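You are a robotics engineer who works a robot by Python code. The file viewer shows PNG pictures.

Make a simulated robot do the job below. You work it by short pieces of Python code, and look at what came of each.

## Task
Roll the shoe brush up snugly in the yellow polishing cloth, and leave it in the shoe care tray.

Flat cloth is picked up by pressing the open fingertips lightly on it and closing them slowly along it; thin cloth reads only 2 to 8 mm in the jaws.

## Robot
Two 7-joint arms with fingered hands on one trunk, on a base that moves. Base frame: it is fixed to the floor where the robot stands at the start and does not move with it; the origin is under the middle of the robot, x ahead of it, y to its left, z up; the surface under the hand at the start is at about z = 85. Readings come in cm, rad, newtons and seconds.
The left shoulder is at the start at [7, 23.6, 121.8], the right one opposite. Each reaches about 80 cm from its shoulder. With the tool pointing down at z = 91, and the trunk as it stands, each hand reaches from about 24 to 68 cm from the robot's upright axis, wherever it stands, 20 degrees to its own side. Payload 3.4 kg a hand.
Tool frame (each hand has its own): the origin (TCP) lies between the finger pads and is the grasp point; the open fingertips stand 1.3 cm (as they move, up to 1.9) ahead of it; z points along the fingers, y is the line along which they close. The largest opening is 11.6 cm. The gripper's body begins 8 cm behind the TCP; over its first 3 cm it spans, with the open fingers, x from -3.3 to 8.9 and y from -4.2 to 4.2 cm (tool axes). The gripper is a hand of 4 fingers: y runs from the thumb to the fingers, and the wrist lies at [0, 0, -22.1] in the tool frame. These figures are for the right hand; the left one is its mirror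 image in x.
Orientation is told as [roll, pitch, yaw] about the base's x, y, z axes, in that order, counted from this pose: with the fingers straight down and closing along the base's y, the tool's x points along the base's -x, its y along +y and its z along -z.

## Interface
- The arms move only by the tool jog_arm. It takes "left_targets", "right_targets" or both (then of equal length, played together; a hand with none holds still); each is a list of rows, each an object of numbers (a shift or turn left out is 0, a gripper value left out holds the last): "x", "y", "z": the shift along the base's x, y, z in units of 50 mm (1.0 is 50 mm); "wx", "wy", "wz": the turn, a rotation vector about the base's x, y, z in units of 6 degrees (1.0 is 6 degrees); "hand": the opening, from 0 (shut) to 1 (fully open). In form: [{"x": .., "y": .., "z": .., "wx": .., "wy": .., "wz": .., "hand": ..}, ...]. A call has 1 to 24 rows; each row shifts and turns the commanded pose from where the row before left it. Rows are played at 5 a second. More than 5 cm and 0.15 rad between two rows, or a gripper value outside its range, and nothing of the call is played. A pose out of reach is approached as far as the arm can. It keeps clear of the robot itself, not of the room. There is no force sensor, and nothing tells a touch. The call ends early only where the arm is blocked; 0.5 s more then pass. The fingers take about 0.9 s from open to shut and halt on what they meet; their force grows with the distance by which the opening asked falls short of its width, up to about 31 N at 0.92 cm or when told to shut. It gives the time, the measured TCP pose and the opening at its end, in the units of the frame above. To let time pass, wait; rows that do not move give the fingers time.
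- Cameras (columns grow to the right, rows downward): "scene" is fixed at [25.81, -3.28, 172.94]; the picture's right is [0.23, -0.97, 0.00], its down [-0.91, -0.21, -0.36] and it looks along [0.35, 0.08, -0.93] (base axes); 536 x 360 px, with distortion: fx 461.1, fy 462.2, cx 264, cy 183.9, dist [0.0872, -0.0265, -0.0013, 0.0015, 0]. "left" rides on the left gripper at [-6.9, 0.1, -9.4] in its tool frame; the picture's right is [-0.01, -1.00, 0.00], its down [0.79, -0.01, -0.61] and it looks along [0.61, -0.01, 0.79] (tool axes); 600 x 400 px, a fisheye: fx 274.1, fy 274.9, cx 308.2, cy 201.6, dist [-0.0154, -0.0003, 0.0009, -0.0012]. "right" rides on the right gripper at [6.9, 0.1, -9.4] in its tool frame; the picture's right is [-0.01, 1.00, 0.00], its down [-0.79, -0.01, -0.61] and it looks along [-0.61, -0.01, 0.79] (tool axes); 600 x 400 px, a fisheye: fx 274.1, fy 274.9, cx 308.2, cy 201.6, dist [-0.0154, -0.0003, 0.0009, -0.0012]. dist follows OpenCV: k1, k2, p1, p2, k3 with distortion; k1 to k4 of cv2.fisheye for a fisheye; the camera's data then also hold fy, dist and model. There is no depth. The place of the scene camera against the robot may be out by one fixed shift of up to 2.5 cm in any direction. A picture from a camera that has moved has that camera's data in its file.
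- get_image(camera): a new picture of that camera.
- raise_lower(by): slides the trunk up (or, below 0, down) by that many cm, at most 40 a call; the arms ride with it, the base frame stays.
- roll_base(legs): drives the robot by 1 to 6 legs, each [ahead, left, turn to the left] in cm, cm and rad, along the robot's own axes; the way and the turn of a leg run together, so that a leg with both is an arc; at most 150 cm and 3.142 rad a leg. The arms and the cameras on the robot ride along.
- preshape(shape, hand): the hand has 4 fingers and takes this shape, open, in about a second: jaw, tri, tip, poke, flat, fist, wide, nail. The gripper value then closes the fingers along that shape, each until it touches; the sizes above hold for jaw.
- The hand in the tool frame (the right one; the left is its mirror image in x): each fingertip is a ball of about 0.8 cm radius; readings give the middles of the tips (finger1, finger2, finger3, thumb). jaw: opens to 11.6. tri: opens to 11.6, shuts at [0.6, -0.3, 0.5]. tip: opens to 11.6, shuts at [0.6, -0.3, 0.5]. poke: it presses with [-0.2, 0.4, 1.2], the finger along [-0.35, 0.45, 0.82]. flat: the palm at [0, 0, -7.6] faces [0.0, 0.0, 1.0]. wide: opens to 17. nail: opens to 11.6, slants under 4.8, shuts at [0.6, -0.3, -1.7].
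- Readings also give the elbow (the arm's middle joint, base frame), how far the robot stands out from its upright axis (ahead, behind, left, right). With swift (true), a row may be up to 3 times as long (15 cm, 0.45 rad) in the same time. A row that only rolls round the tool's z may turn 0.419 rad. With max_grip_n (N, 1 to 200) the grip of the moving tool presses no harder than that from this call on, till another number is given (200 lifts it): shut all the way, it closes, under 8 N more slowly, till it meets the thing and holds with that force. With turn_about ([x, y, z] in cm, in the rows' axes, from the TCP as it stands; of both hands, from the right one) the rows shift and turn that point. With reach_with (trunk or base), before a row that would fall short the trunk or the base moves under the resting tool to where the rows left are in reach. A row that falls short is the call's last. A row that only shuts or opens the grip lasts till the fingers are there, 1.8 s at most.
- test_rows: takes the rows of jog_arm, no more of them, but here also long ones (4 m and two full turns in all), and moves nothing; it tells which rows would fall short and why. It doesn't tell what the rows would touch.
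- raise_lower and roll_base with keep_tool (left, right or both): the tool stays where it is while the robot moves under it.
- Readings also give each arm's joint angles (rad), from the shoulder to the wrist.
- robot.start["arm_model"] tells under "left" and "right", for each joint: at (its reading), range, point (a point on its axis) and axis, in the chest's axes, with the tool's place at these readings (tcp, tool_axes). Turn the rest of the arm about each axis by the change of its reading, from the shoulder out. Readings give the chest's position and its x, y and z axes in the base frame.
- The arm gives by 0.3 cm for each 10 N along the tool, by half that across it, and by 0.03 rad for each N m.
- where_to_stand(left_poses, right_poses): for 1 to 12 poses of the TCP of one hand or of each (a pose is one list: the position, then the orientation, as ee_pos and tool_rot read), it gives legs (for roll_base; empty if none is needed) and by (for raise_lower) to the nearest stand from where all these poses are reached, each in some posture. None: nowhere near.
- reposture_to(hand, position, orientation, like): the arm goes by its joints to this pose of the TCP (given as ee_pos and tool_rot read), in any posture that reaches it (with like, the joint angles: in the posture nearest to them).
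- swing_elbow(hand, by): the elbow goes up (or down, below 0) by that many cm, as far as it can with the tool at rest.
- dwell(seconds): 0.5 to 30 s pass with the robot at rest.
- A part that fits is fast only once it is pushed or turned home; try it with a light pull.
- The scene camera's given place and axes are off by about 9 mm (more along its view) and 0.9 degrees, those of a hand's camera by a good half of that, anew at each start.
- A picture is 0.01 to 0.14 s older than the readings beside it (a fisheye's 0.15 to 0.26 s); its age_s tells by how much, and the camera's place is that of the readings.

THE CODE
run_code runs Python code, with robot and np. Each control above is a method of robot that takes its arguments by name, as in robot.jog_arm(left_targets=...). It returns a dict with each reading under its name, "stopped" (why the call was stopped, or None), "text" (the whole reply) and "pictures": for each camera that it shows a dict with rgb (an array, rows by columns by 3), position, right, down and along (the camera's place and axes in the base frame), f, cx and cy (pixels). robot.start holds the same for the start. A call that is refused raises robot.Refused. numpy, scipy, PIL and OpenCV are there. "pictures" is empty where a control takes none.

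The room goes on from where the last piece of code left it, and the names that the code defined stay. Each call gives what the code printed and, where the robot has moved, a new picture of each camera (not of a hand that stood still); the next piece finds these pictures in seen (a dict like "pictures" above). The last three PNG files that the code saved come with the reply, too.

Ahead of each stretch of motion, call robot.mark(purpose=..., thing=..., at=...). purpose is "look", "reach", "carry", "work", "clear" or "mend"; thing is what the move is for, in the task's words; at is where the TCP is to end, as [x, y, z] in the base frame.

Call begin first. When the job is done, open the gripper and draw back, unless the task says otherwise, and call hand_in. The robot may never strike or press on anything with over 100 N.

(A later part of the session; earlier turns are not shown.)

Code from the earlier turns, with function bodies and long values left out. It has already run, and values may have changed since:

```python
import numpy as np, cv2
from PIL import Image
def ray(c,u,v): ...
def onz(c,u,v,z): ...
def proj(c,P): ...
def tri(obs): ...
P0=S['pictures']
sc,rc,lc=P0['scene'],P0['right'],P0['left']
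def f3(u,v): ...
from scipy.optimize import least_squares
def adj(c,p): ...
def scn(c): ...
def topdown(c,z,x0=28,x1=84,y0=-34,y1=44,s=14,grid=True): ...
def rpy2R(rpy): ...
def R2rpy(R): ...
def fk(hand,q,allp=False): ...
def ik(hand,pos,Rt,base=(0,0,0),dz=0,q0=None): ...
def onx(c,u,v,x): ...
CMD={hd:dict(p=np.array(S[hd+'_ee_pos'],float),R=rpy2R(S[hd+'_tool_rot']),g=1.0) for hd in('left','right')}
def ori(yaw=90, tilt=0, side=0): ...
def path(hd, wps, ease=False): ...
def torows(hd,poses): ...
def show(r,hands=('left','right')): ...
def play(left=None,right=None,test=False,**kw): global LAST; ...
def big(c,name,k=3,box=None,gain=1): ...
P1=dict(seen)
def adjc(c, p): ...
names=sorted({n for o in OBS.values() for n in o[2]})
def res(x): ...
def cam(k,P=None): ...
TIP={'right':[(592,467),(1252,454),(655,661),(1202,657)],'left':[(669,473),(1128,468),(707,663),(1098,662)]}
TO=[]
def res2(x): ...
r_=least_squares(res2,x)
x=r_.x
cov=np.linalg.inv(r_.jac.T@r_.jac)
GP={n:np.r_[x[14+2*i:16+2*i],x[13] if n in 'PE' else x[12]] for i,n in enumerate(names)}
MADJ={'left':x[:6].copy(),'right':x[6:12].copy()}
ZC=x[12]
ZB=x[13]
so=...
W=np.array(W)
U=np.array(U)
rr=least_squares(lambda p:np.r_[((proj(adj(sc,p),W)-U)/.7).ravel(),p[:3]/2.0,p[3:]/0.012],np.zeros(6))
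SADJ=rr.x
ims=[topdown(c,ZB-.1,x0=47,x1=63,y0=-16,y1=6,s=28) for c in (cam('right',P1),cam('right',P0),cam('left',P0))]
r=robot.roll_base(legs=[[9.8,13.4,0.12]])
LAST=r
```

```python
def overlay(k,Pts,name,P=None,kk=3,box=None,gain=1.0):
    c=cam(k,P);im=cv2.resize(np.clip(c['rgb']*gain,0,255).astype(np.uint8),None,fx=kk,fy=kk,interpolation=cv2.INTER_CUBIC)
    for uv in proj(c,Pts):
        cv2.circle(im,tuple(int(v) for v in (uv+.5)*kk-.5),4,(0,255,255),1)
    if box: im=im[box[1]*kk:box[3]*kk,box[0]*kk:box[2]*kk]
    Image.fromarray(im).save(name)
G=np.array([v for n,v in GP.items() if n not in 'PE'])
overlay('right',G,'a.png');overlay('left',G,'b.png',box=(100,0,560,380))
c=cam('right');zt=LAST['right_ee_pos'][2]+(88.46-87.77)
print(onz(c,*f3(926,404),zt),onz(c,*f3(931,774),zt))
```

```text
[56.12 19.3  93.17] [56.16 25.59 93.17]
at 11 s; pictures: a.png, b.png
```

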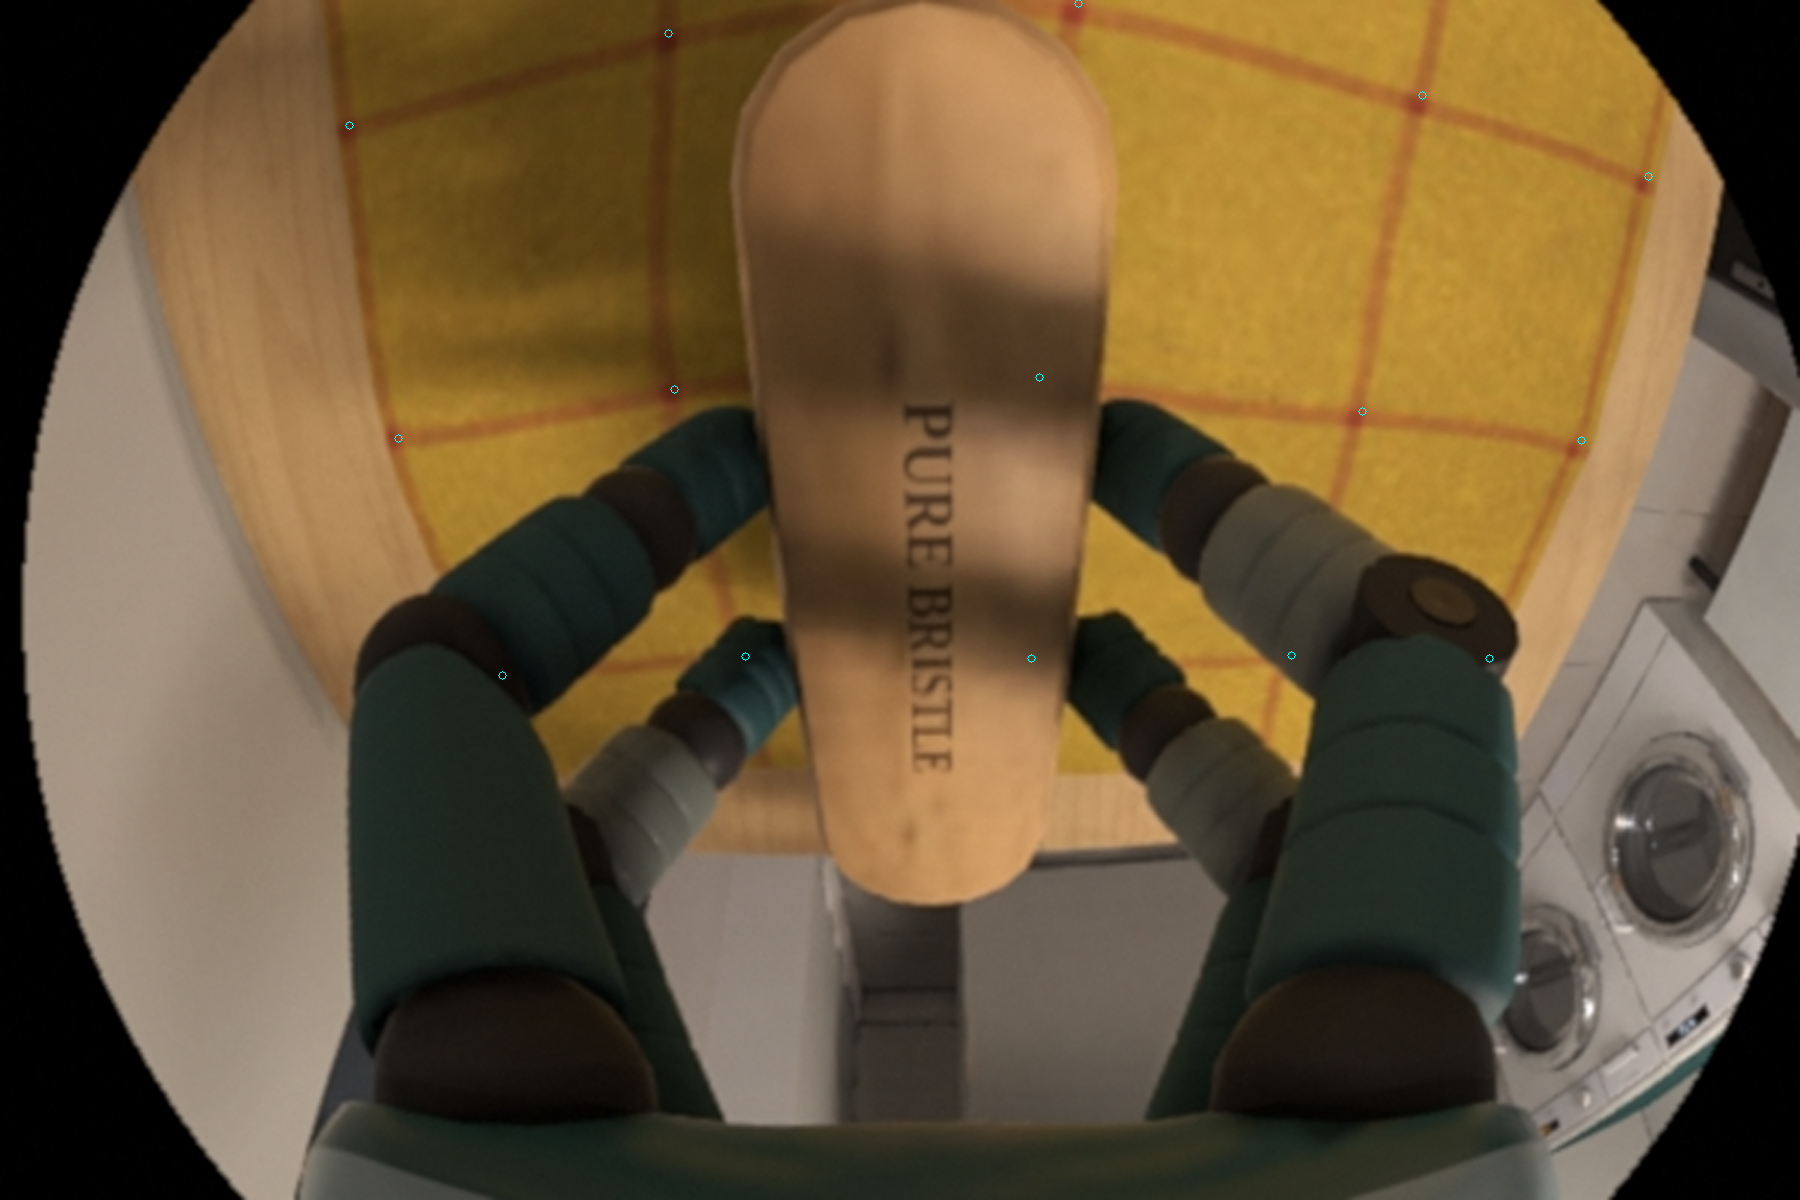

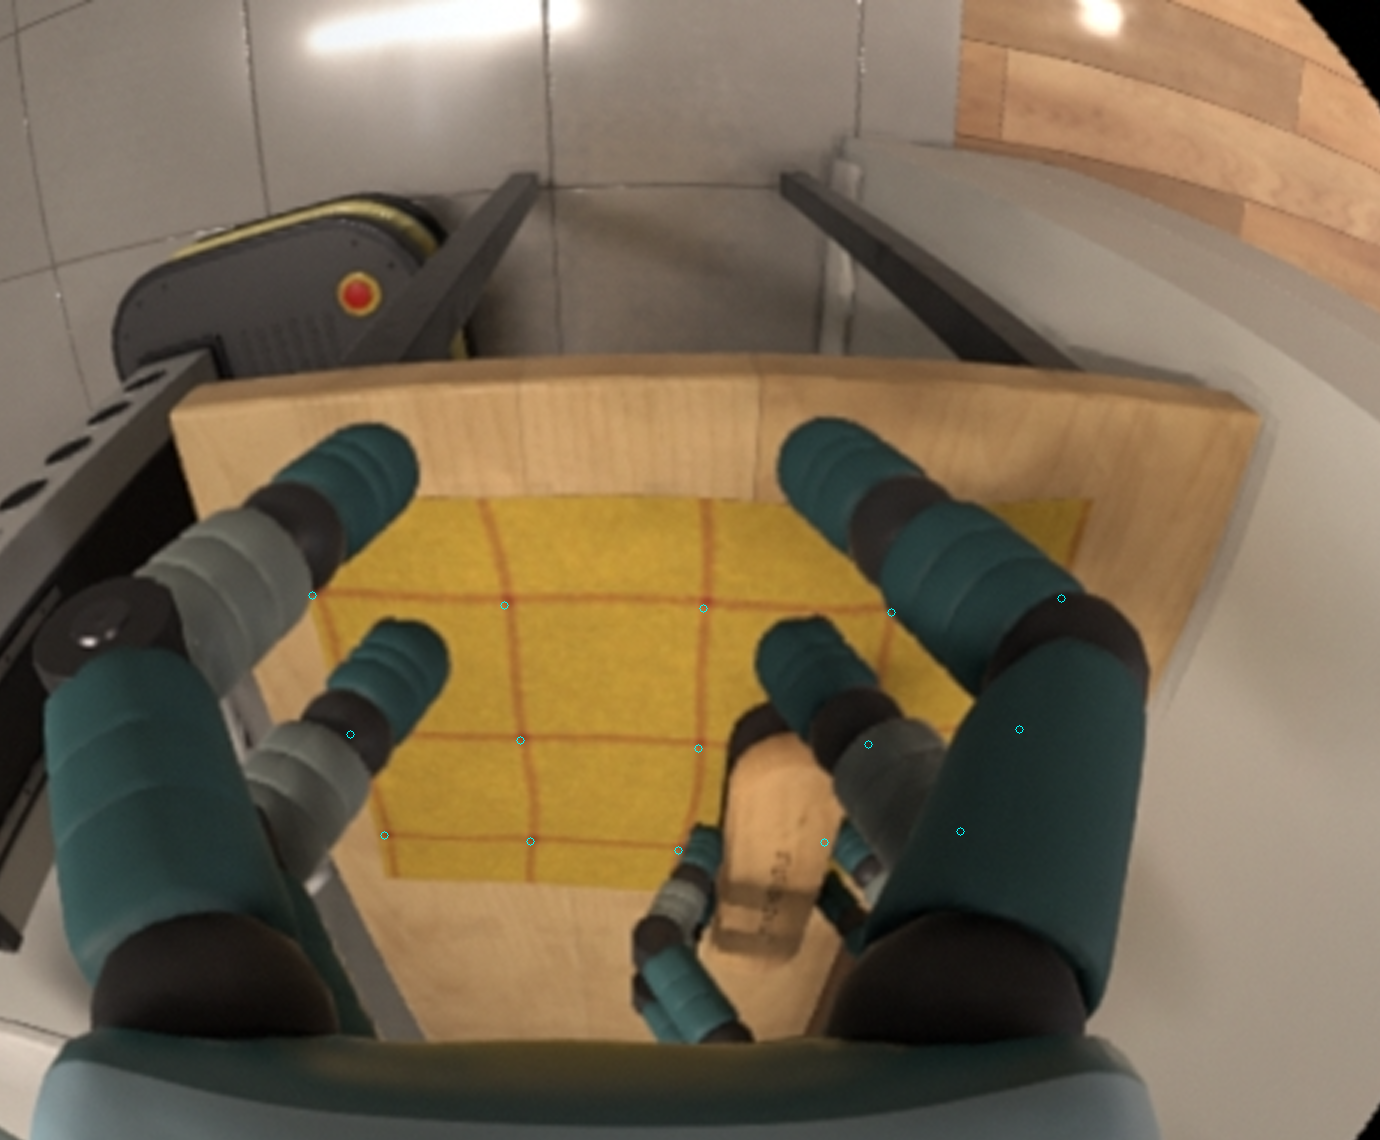

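```python
O=ori(90)
robot.mark(purpose='carry',thing='shoe brush',at=[56,22.55,88])
r=play(right=path('right',[(3,[56,22.55,88.6],O,None),(5,[56,22.55,87.95],O,None),(6,None,None,None),(7,None,None,0.5)]));show(r,['right'])
pr=path('right',[(3,[56.2,22.3,91.3],O,None),(9,[66,15.6,89.3],O,0.30)])
pl=path('left',[(4,[58,38,96],O,None),(9,[66.15,29.6,89.3],O,0.30)])
play(pl,pr,test=True)
```

```text
t 13.4 stopped None
right pos [55.81, 22.51, 88.18] err [-0.19 -0.04  0.23] rot [-0.003, 0.0, 1.57] gap 5.73 
   tips [[1.87, 3.72, 0.51], [-1.9, 3.7, 0.49], [-1.92, -3.74, 0.58], [1.84, -3.68, 0.41]] q [1.368, 0.117, -1.669, 1.304, -1.74, 1.4, 1.332]
every row is in reach
left fingertips at the last pose, as now bent (base frame): [[62.7, 31.5, 89.1], [62.7, 27.7, 89.1], [69.5, 27.7, 89.1], [69.5, 31.5, 89.0]]
right fingertips at the last pose, as now bent (base frame): [[62.2, 13.6, 88.9], [62.2, 17.4, 88.9], [69.6, 17.4, 88.9], [69.6, 13.6, 89.0]]
at 13 s; pictures: scene, right
```

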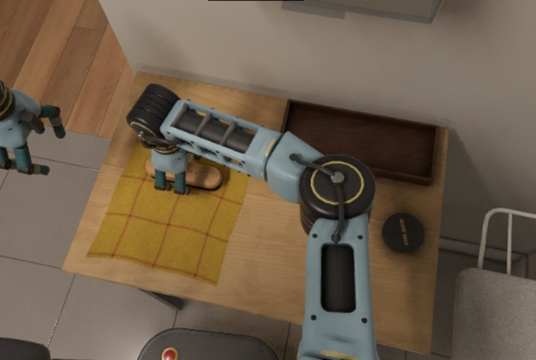

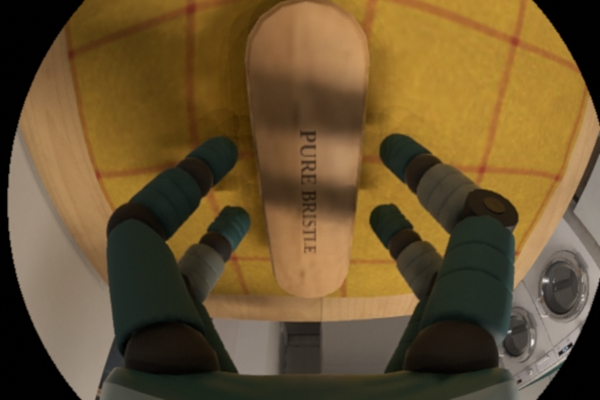

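```python
robot.mark(purpose='reach',thing='far edge of the yellow polishing cloth',at=[66,15.6,86.2])
r=play(pl,pr);show(r)
P3=dict(seen)
```

```text
t 16.0 stopped None
left pos [66.09, 29.57, 89.66] err [-0.06 -0.03  0.36] rot [0.002, 0.001, 1.567] gap 3.41 
   tips [[-1.91, 2.64, 0.45], [1.97, 2.54, 0.55], [1.84, -2.65, 0.51], [-1.89, -2.49, 0.45]] q [1.34, 0.213, -1.489, 0.93, -1.773, 1.463, 0.595]
right pos [65.79, 15.5, 89.46] err [-0.21 -0.1   0.16] rot [-0.003, 0.0, 1.57] gap 3.33 
   tips [[1.93, 2.48, 0.34], [-1.9, 2.47, 0.43], [-1.91, -2.45, 0.49], [1.87, -2.55, 0.56]] q [1.398, 0.173, -1.621, 1.002, -1.677, 1.408, 0.963]
at 16 s; pictures: scene, right, left
```

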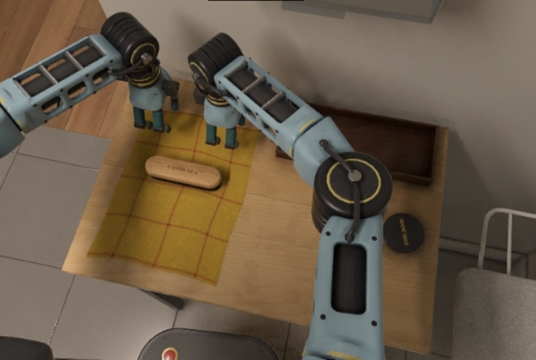

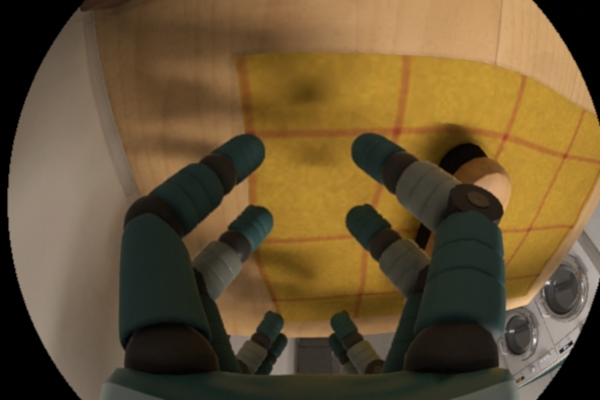

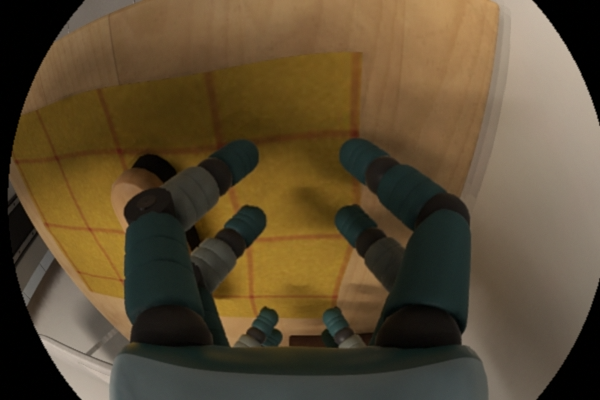

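```python
CMD['right']['p']=CMD['right']['p']+np.array([-.2,-.07,.19]);CMD['left']['p']=CMD['left']['p']+np.array([-.06,-.03,.3])
overlay('right',G,'a.png',box=(100,0,600,380));overlay('left',G,'b.png',box=(0,0,500,380),gain=1.4)
ims=[topdown(cam(k),ZC,x0=50,x1=74,y0=6,y1=40,s=26) for k in('left','right')]
Image.fromarray(np.hstack(ims)).save('c.png')
```

```text
at 16 s; pictures: a.png, b.png, c.png
```

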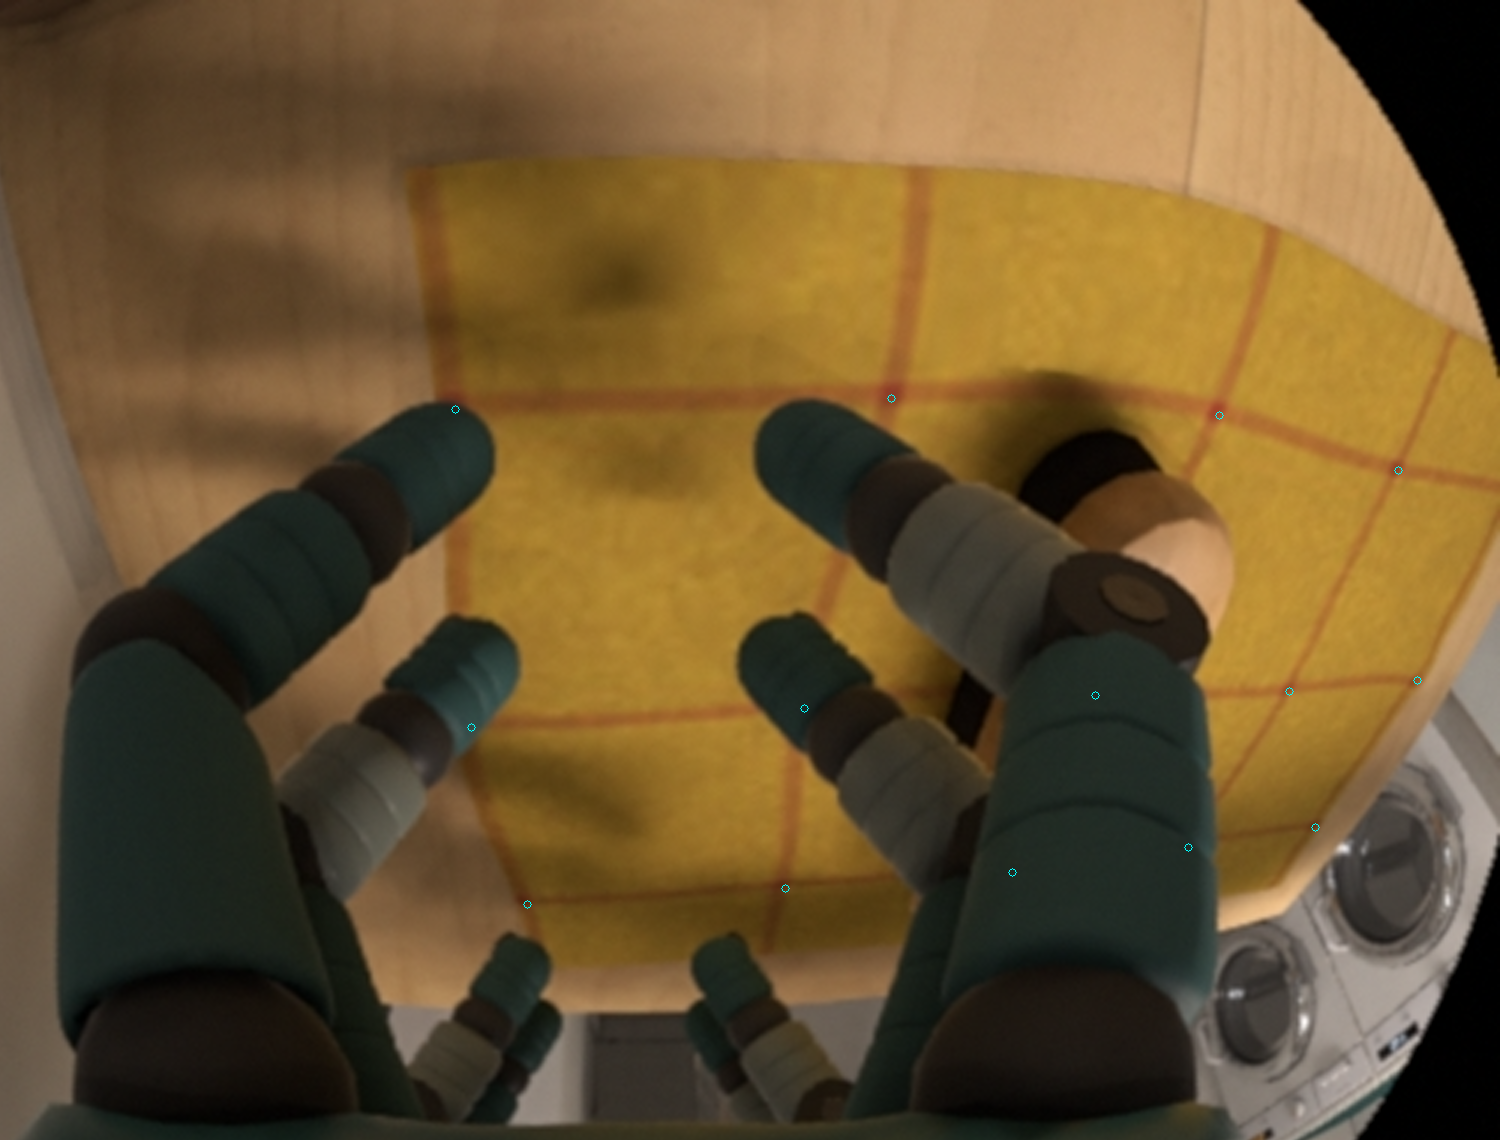

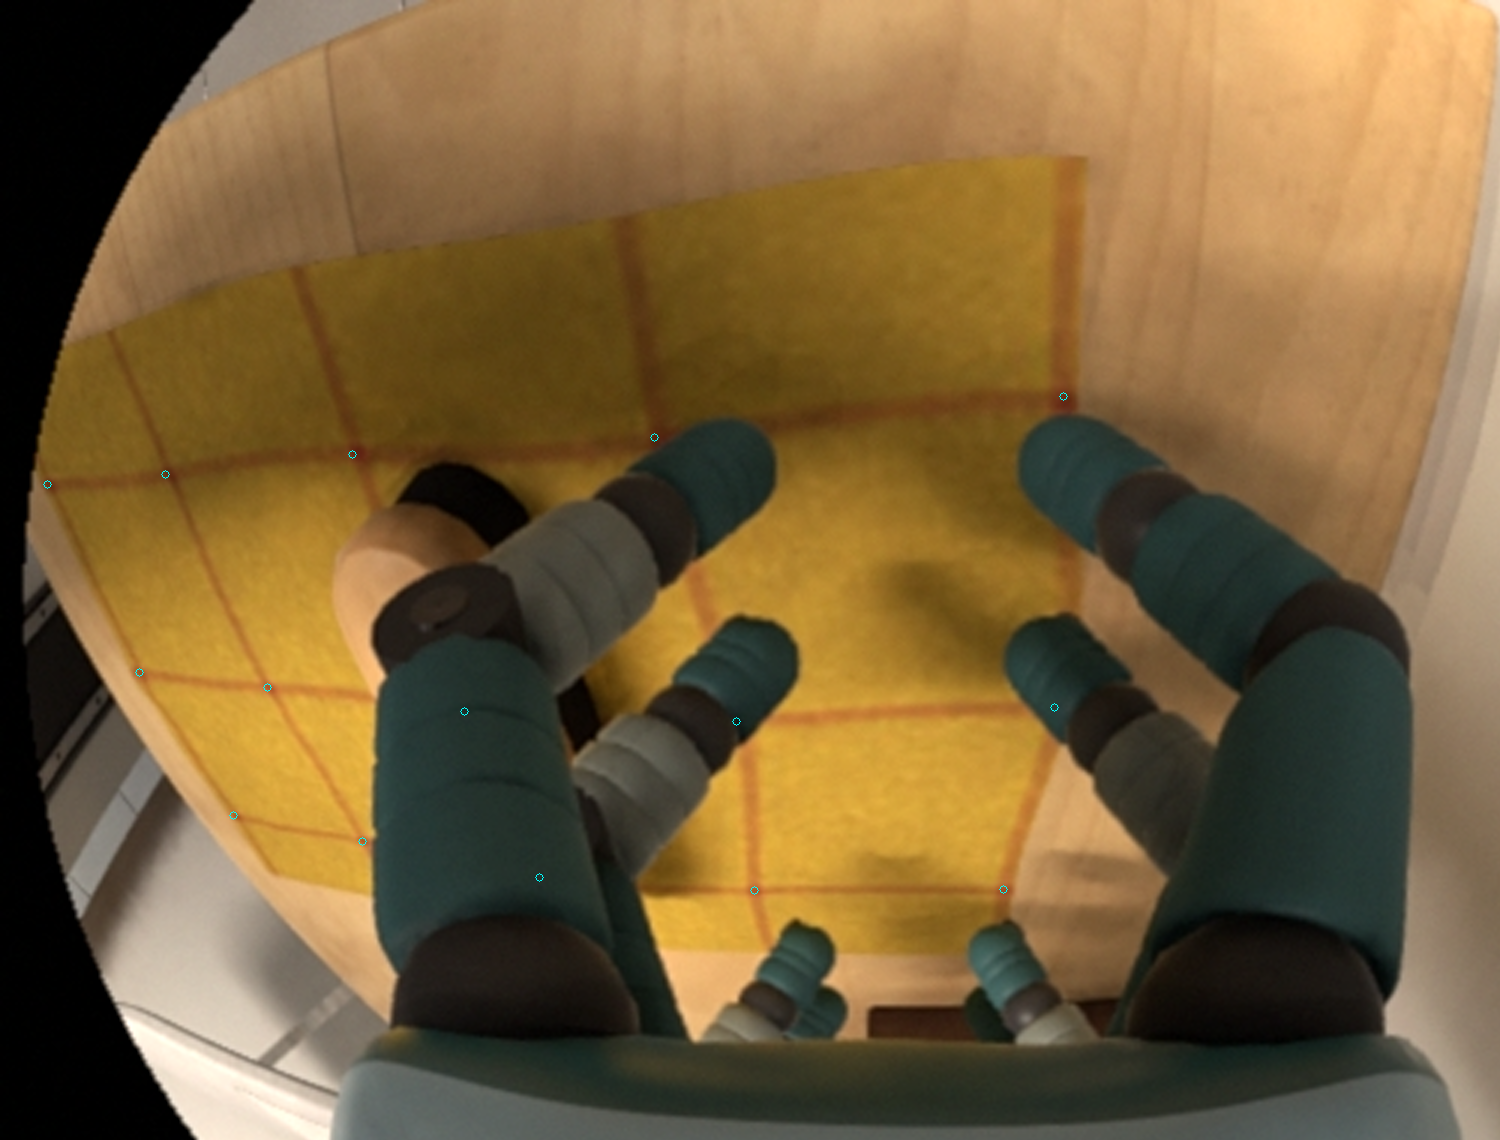

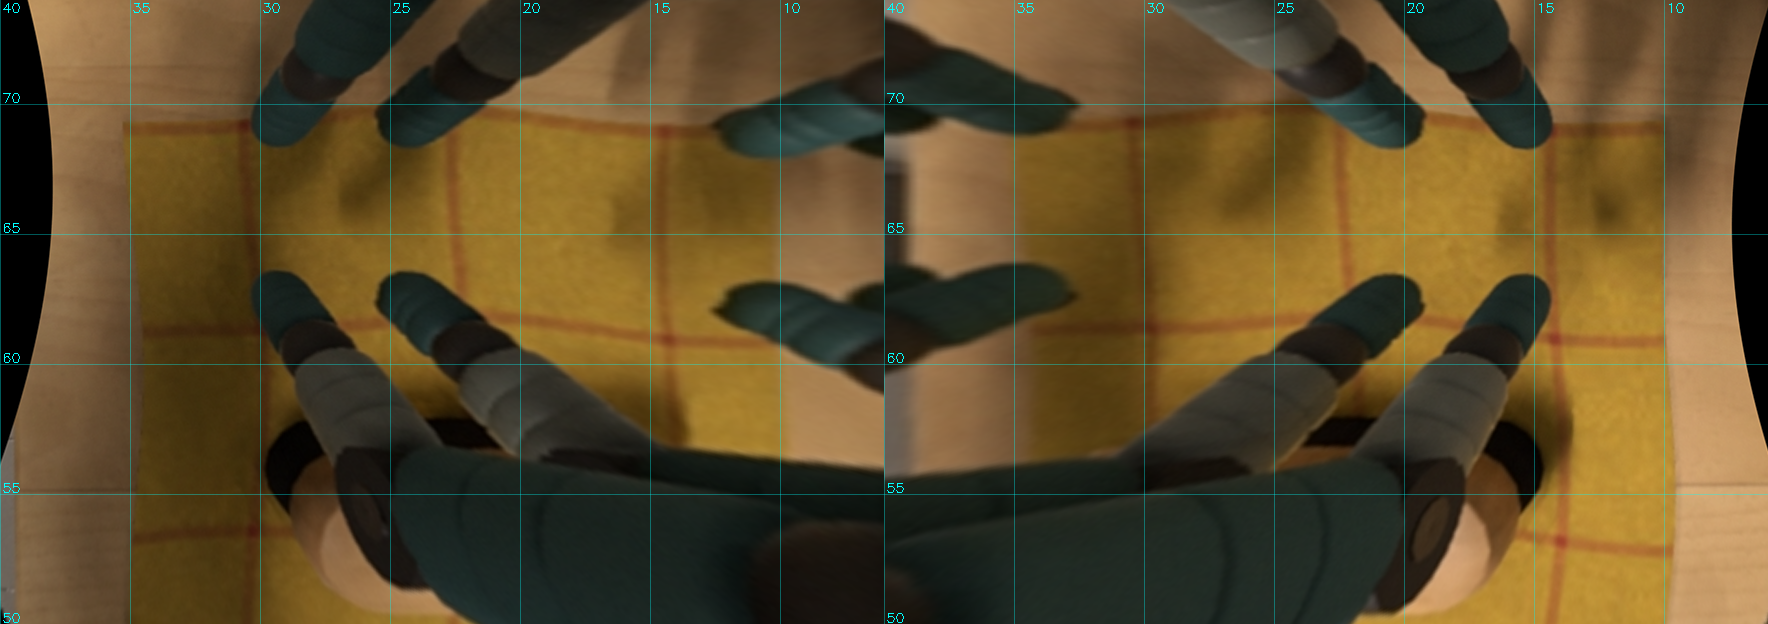

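```python
r=play(path('left',[(3,[66.2,29.4,86.8],O,None),(5,[66.2,29.4,86.2],O,None)]),path('right',[(3,[66.1,15.6,86.8],O,None),(5,[66.1,15.6,86.2],O,None)]));show(r)
```

```text
t 17.5 stopped None
left pos [66.14, 29.29, 86.49] err [-0.06 -0.11  0.29] rot [-0.004, 0.0, 1.565] gap 3.39 
   tips [[-1.91, 2.54, 0.53], [1.92, 2.5, 0.5], [1.84, -2.65, 0.51], [-1.89, -2.49, 0.45]] q [1.293, 0.166, -1.506, 0.84, -1.791, 1.398, 0.56]
right pos [66.18, 15.47, 86.48] err [ 0.08 -0.13  0.28] rot [-0.006, 0.0, 1.568] gap 3.51 
   tips [[1.93, 2.48, 0.34], [-1.9, 2.47, 0.43], [-1.91, -2.45, 0.49], [1.87, -2.49, 0.46]] q [1.346, 0.122, -1.639, 0.895, -1.696, 1.351, 0.918]
at 17 s; pictures: scene, right, left
```

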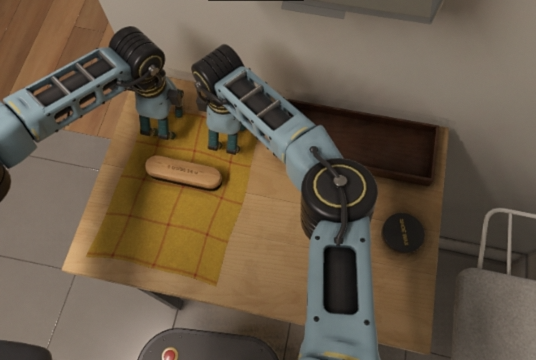

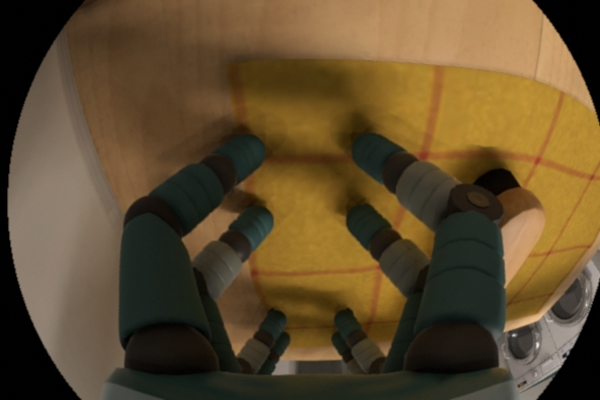

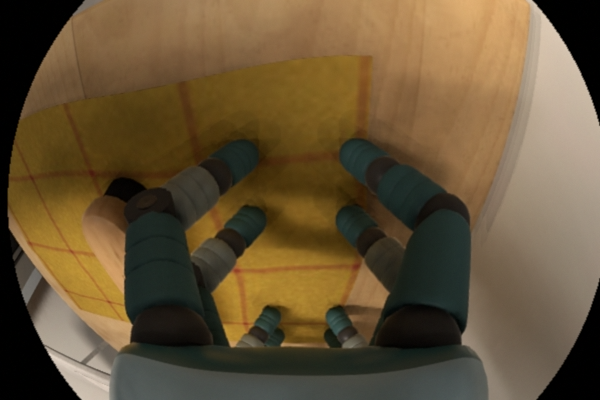

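```python
robot.mark(purpose='work',thing='yellow polishing cloth',at=[55,15.6,90.3])
r=play(path('left',[(7,[64.6,29.4,86.28],O,0.0),(9,None,None,None)]),path('right',[(7,[64.5,15.6,86.28],O,0.0),(9,None,None,None)]),max_grip_n=20);show(r)
big(robot.get_image(camera='right')['pictures']['right'],'a.png',4,(120,20,520,380),1.2);big(robot.get_image(camera='left')['pictures']['left'],'b.png',4,(90,20,490,380),1.5)
```

```text
t 19.9 stopped None
left pos [64.74, 29.33, 86.21] err [ 0.14 -0.07 -0.07] rot [0.003, 0.0, 1.565] gap 1.05 
   tips [[-1.9, 0.21, -0.11], [1.85, 0.47, 0.13], [1.85, -0.48, 0.12], [-1.9, -0.78, 0.08]] q [1.283, 0.237, -1.513, 0.983, -1.799, 1.405, 0.634]
right pos [64.51, 15.4, 86.23] err [ 0.01 -0.2  -0.05] rot [-0.004, 0.0, 1.569] gap 1.27 
   tips [[1.89, 0.48, 0.13], [-1.85, 0.69, 0.23], [-1.87, -0.65, 0.16], [1.88, -1.05, 0.13]] q [1.344, 0.18, -1.649, 1.028, -1.709, 1.351, 0.993]
at 20 s; pictures: scene, right, left, a.png, b.png
```

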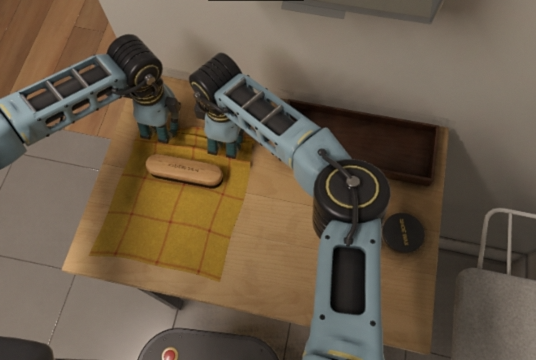

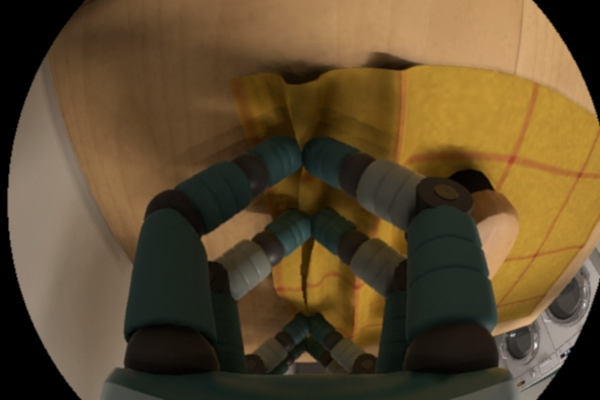

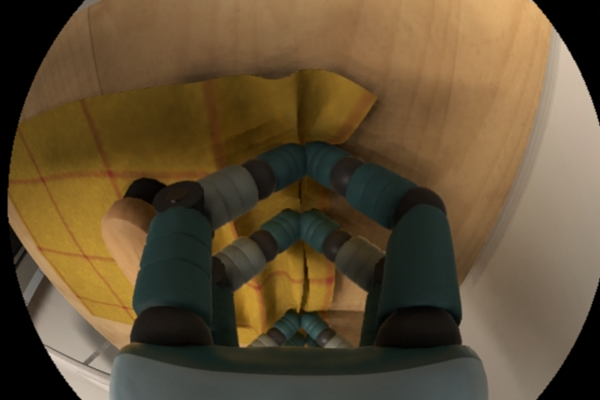

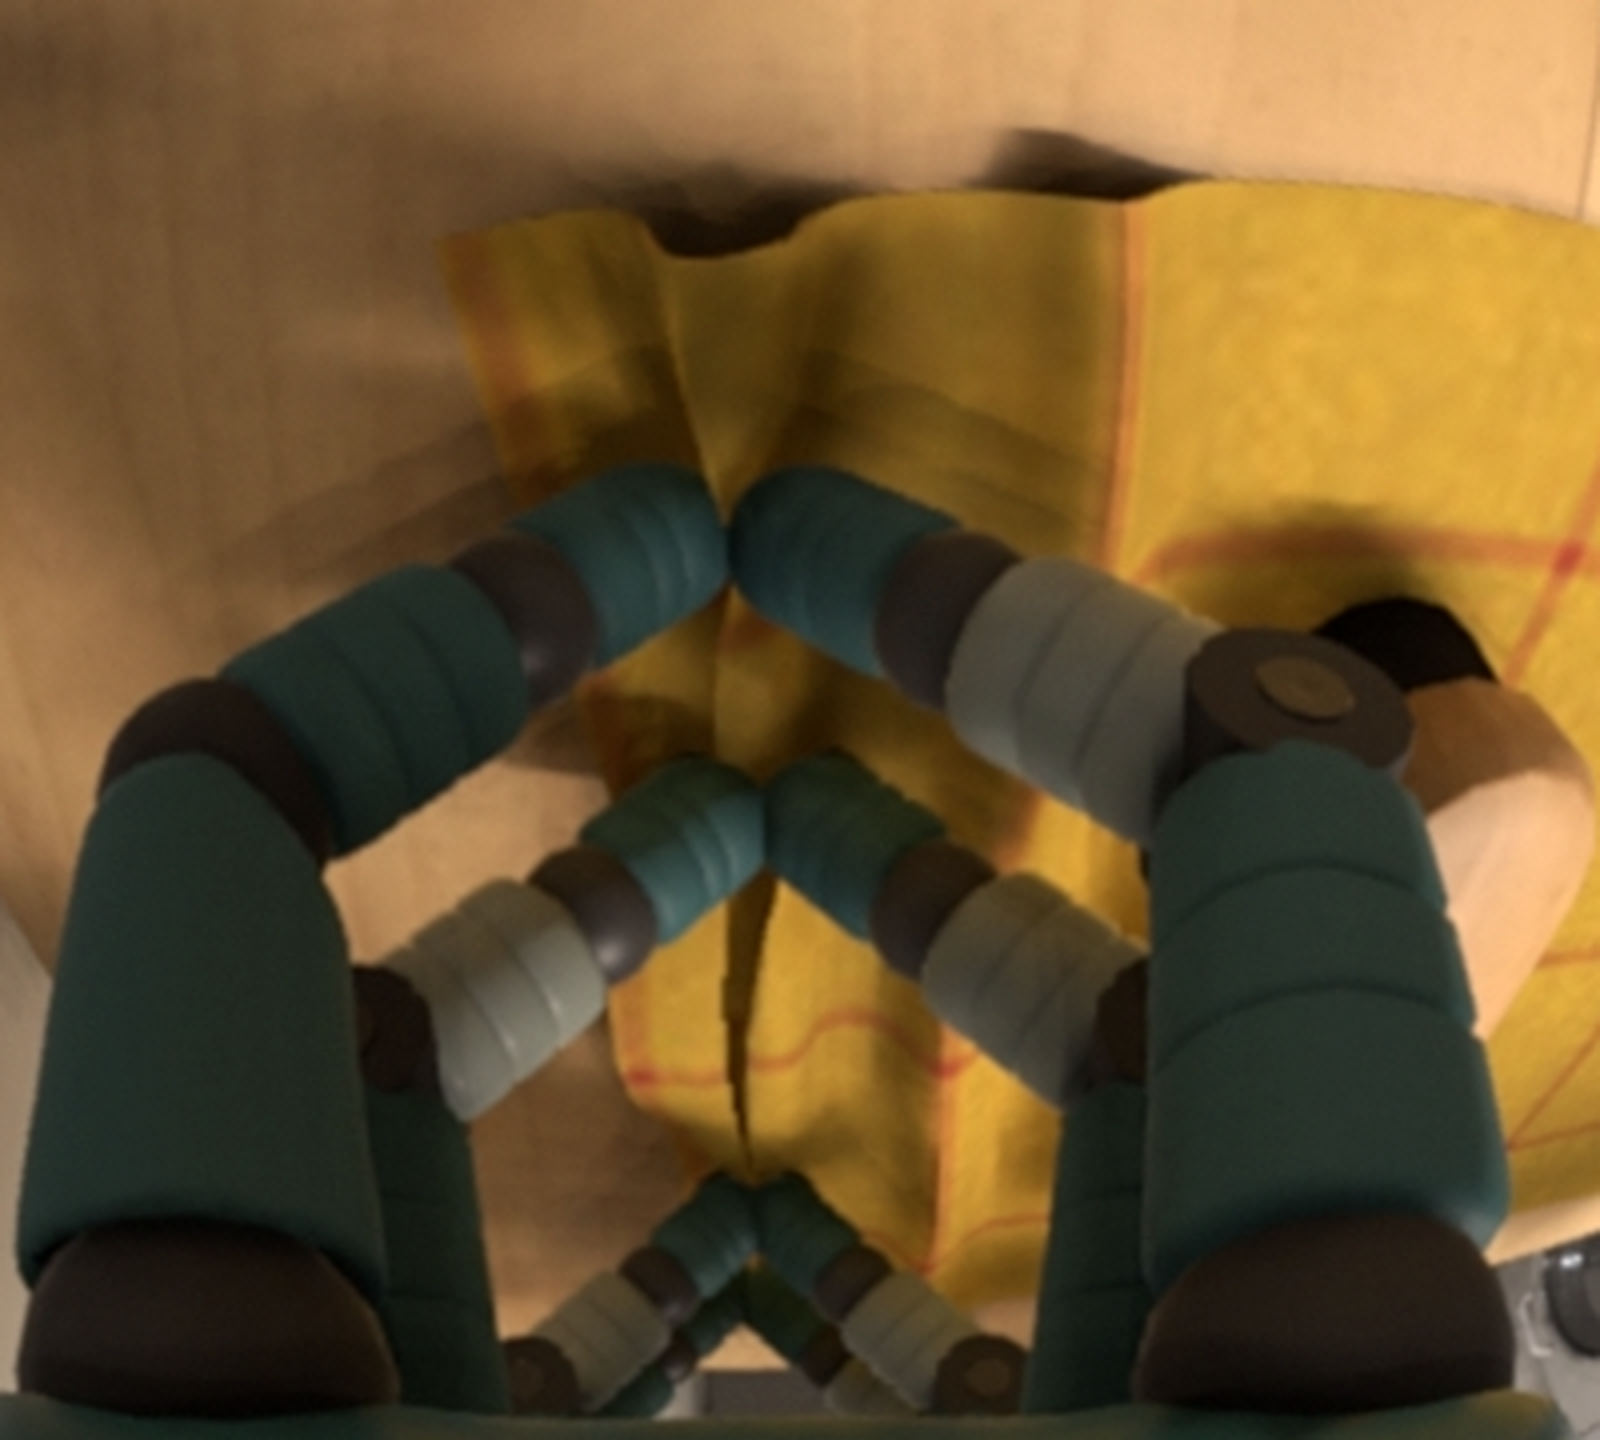

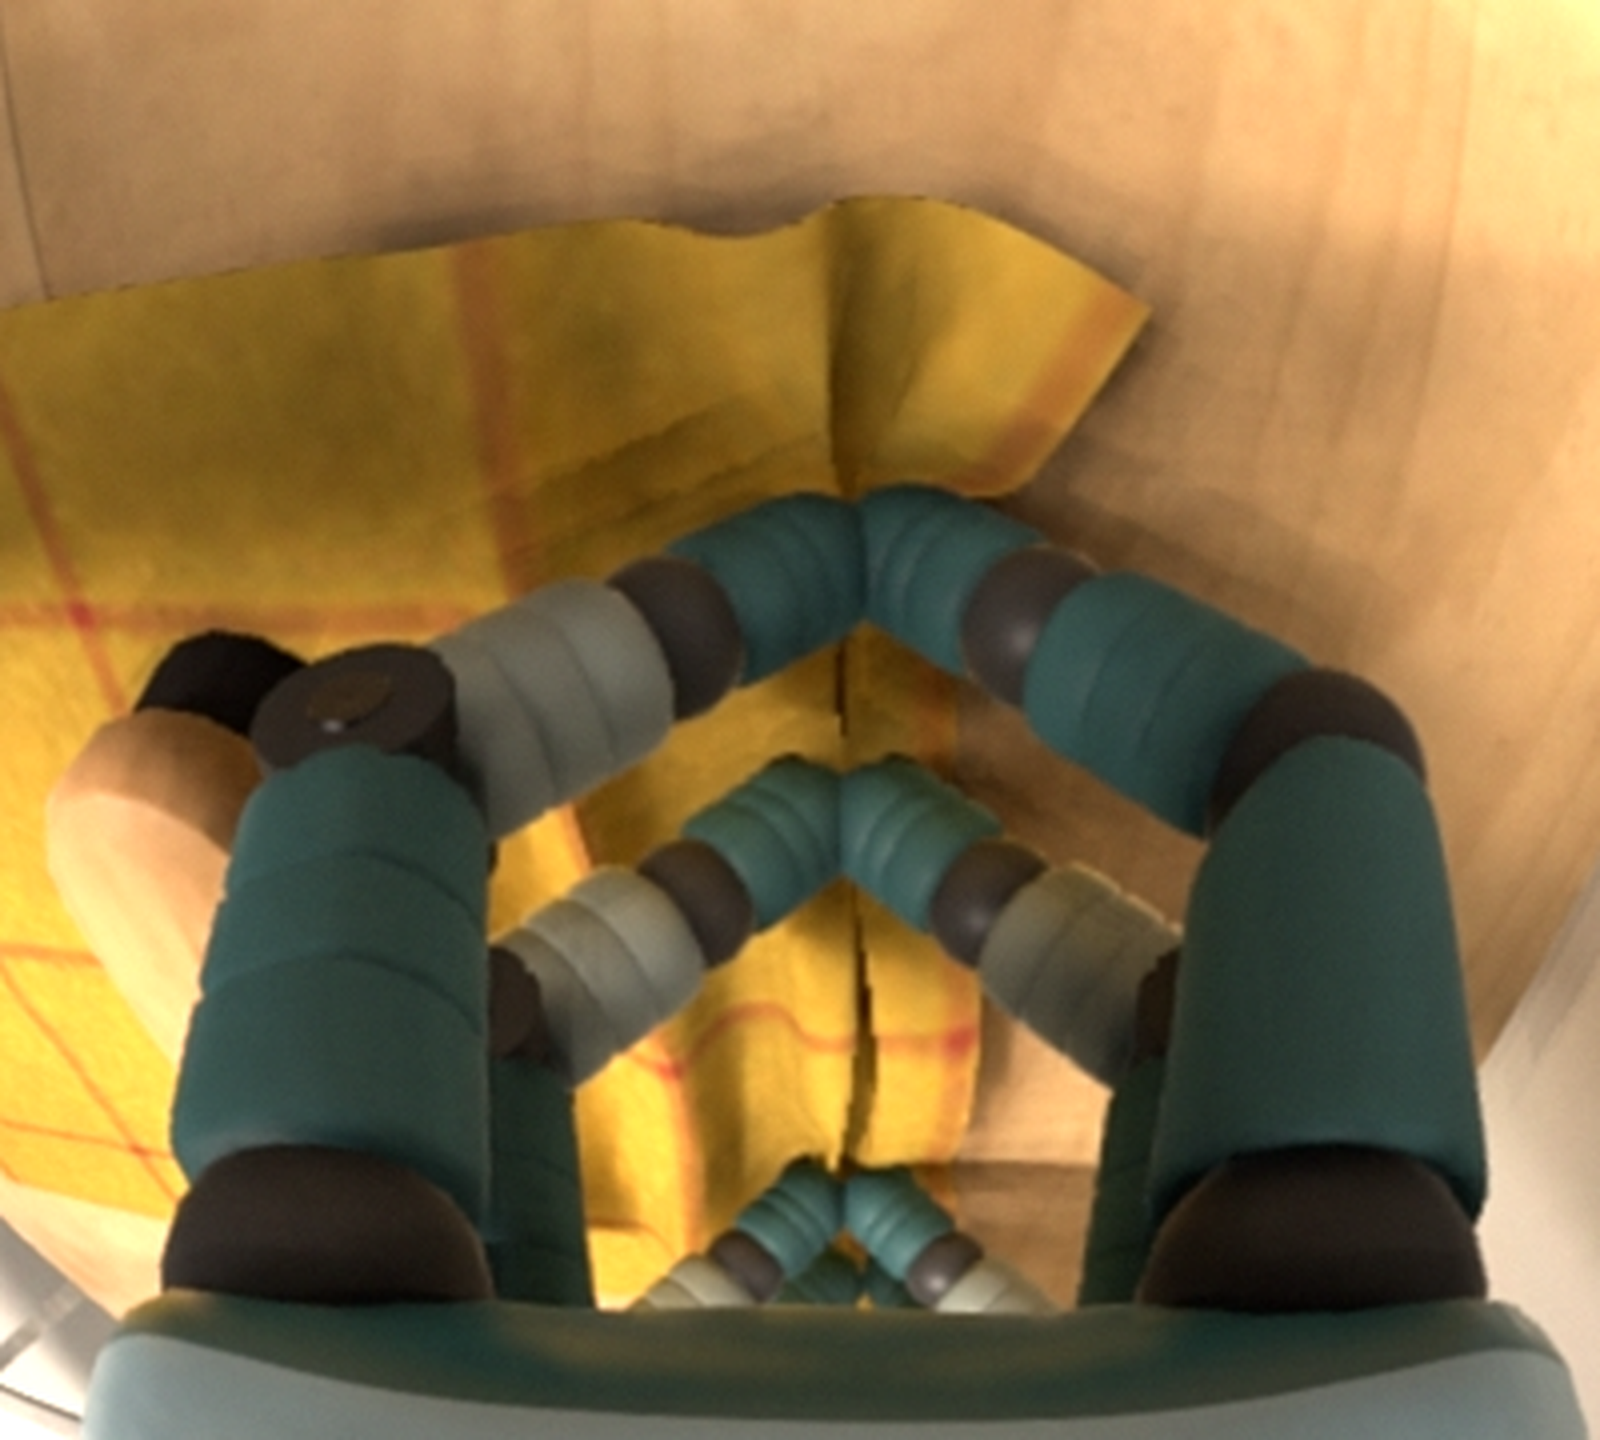

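```python
P4=dict(seen)
ims=[topdown(cam(k),85.2,x0=50,x1=74,y0=6,y1=40,s=26) for k in('left','right')]
Image.fromarray(np.hstack(ims)).save('c.png')
Image.fromarray(np.hstack([topdown(cam('scene',P),88.5,x0=32,x1=74,y0=6,y1=40,s=22) for P in (P3,P4)])).save('a.png')
print(LAST['text'])
```

```text
t: 19.9
left_ee_pos: [64.74, 29.33, 86.21]
left_tool_rot: [0.003, 0.0, 1.565]
left_finger_gap: 1.05
left_shape: jaw
left_fingertips: [[-1.9, 0.21, -0.11], [1.85, 0.47, 0.13], [1.85, -0.48, 0.12], [-1.9, -0.78, 0.08]]
left_joint angles: [1.283, 0.237, -1.513, 0.983, -1.799, 1.405, 0.634]
left_elbow: [38.79, 44.72, 114.13]
right_ee_pos: [64.51, 15.4, 86.23]
right_tool_rot: [-0.004, 0.0, 1.569]
right_finger_gap: 1.27
right_shape: jaw
right_fingertips: [[1.89, 0.48, 0.13], [-1.85, 0.69, 0.23], [-1.87, -0.65, 0.16], [1.88, -1.05, 0.13]]
right_joint angles: [1.344, 0.18, -1.649, 1.028, -1.709, 1.351, 0.993]
right_elbow: [45.57, -7.84, 115.57]
left joints allow a turn about the tool's z of: [3.491, -2.443]
right joints allow a turn about the tool's z of: [2.094, -3.84]
trunk travel left (down, up): [-72.4, 21.6]
robot x, y, heading: [9.21, 13.73, 0.12]
stands out: [62.6, 26.3, 34.0, 32.4]
chest position: [9.49, 13.74, 121.77]
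chest axes: [[0.993, 0.118, -0.0033], [-0.118, 0.993, -0.0002], [0.0032, 0.0006, 1.0]]
at 20 s; pictures: c.png, a.png
```

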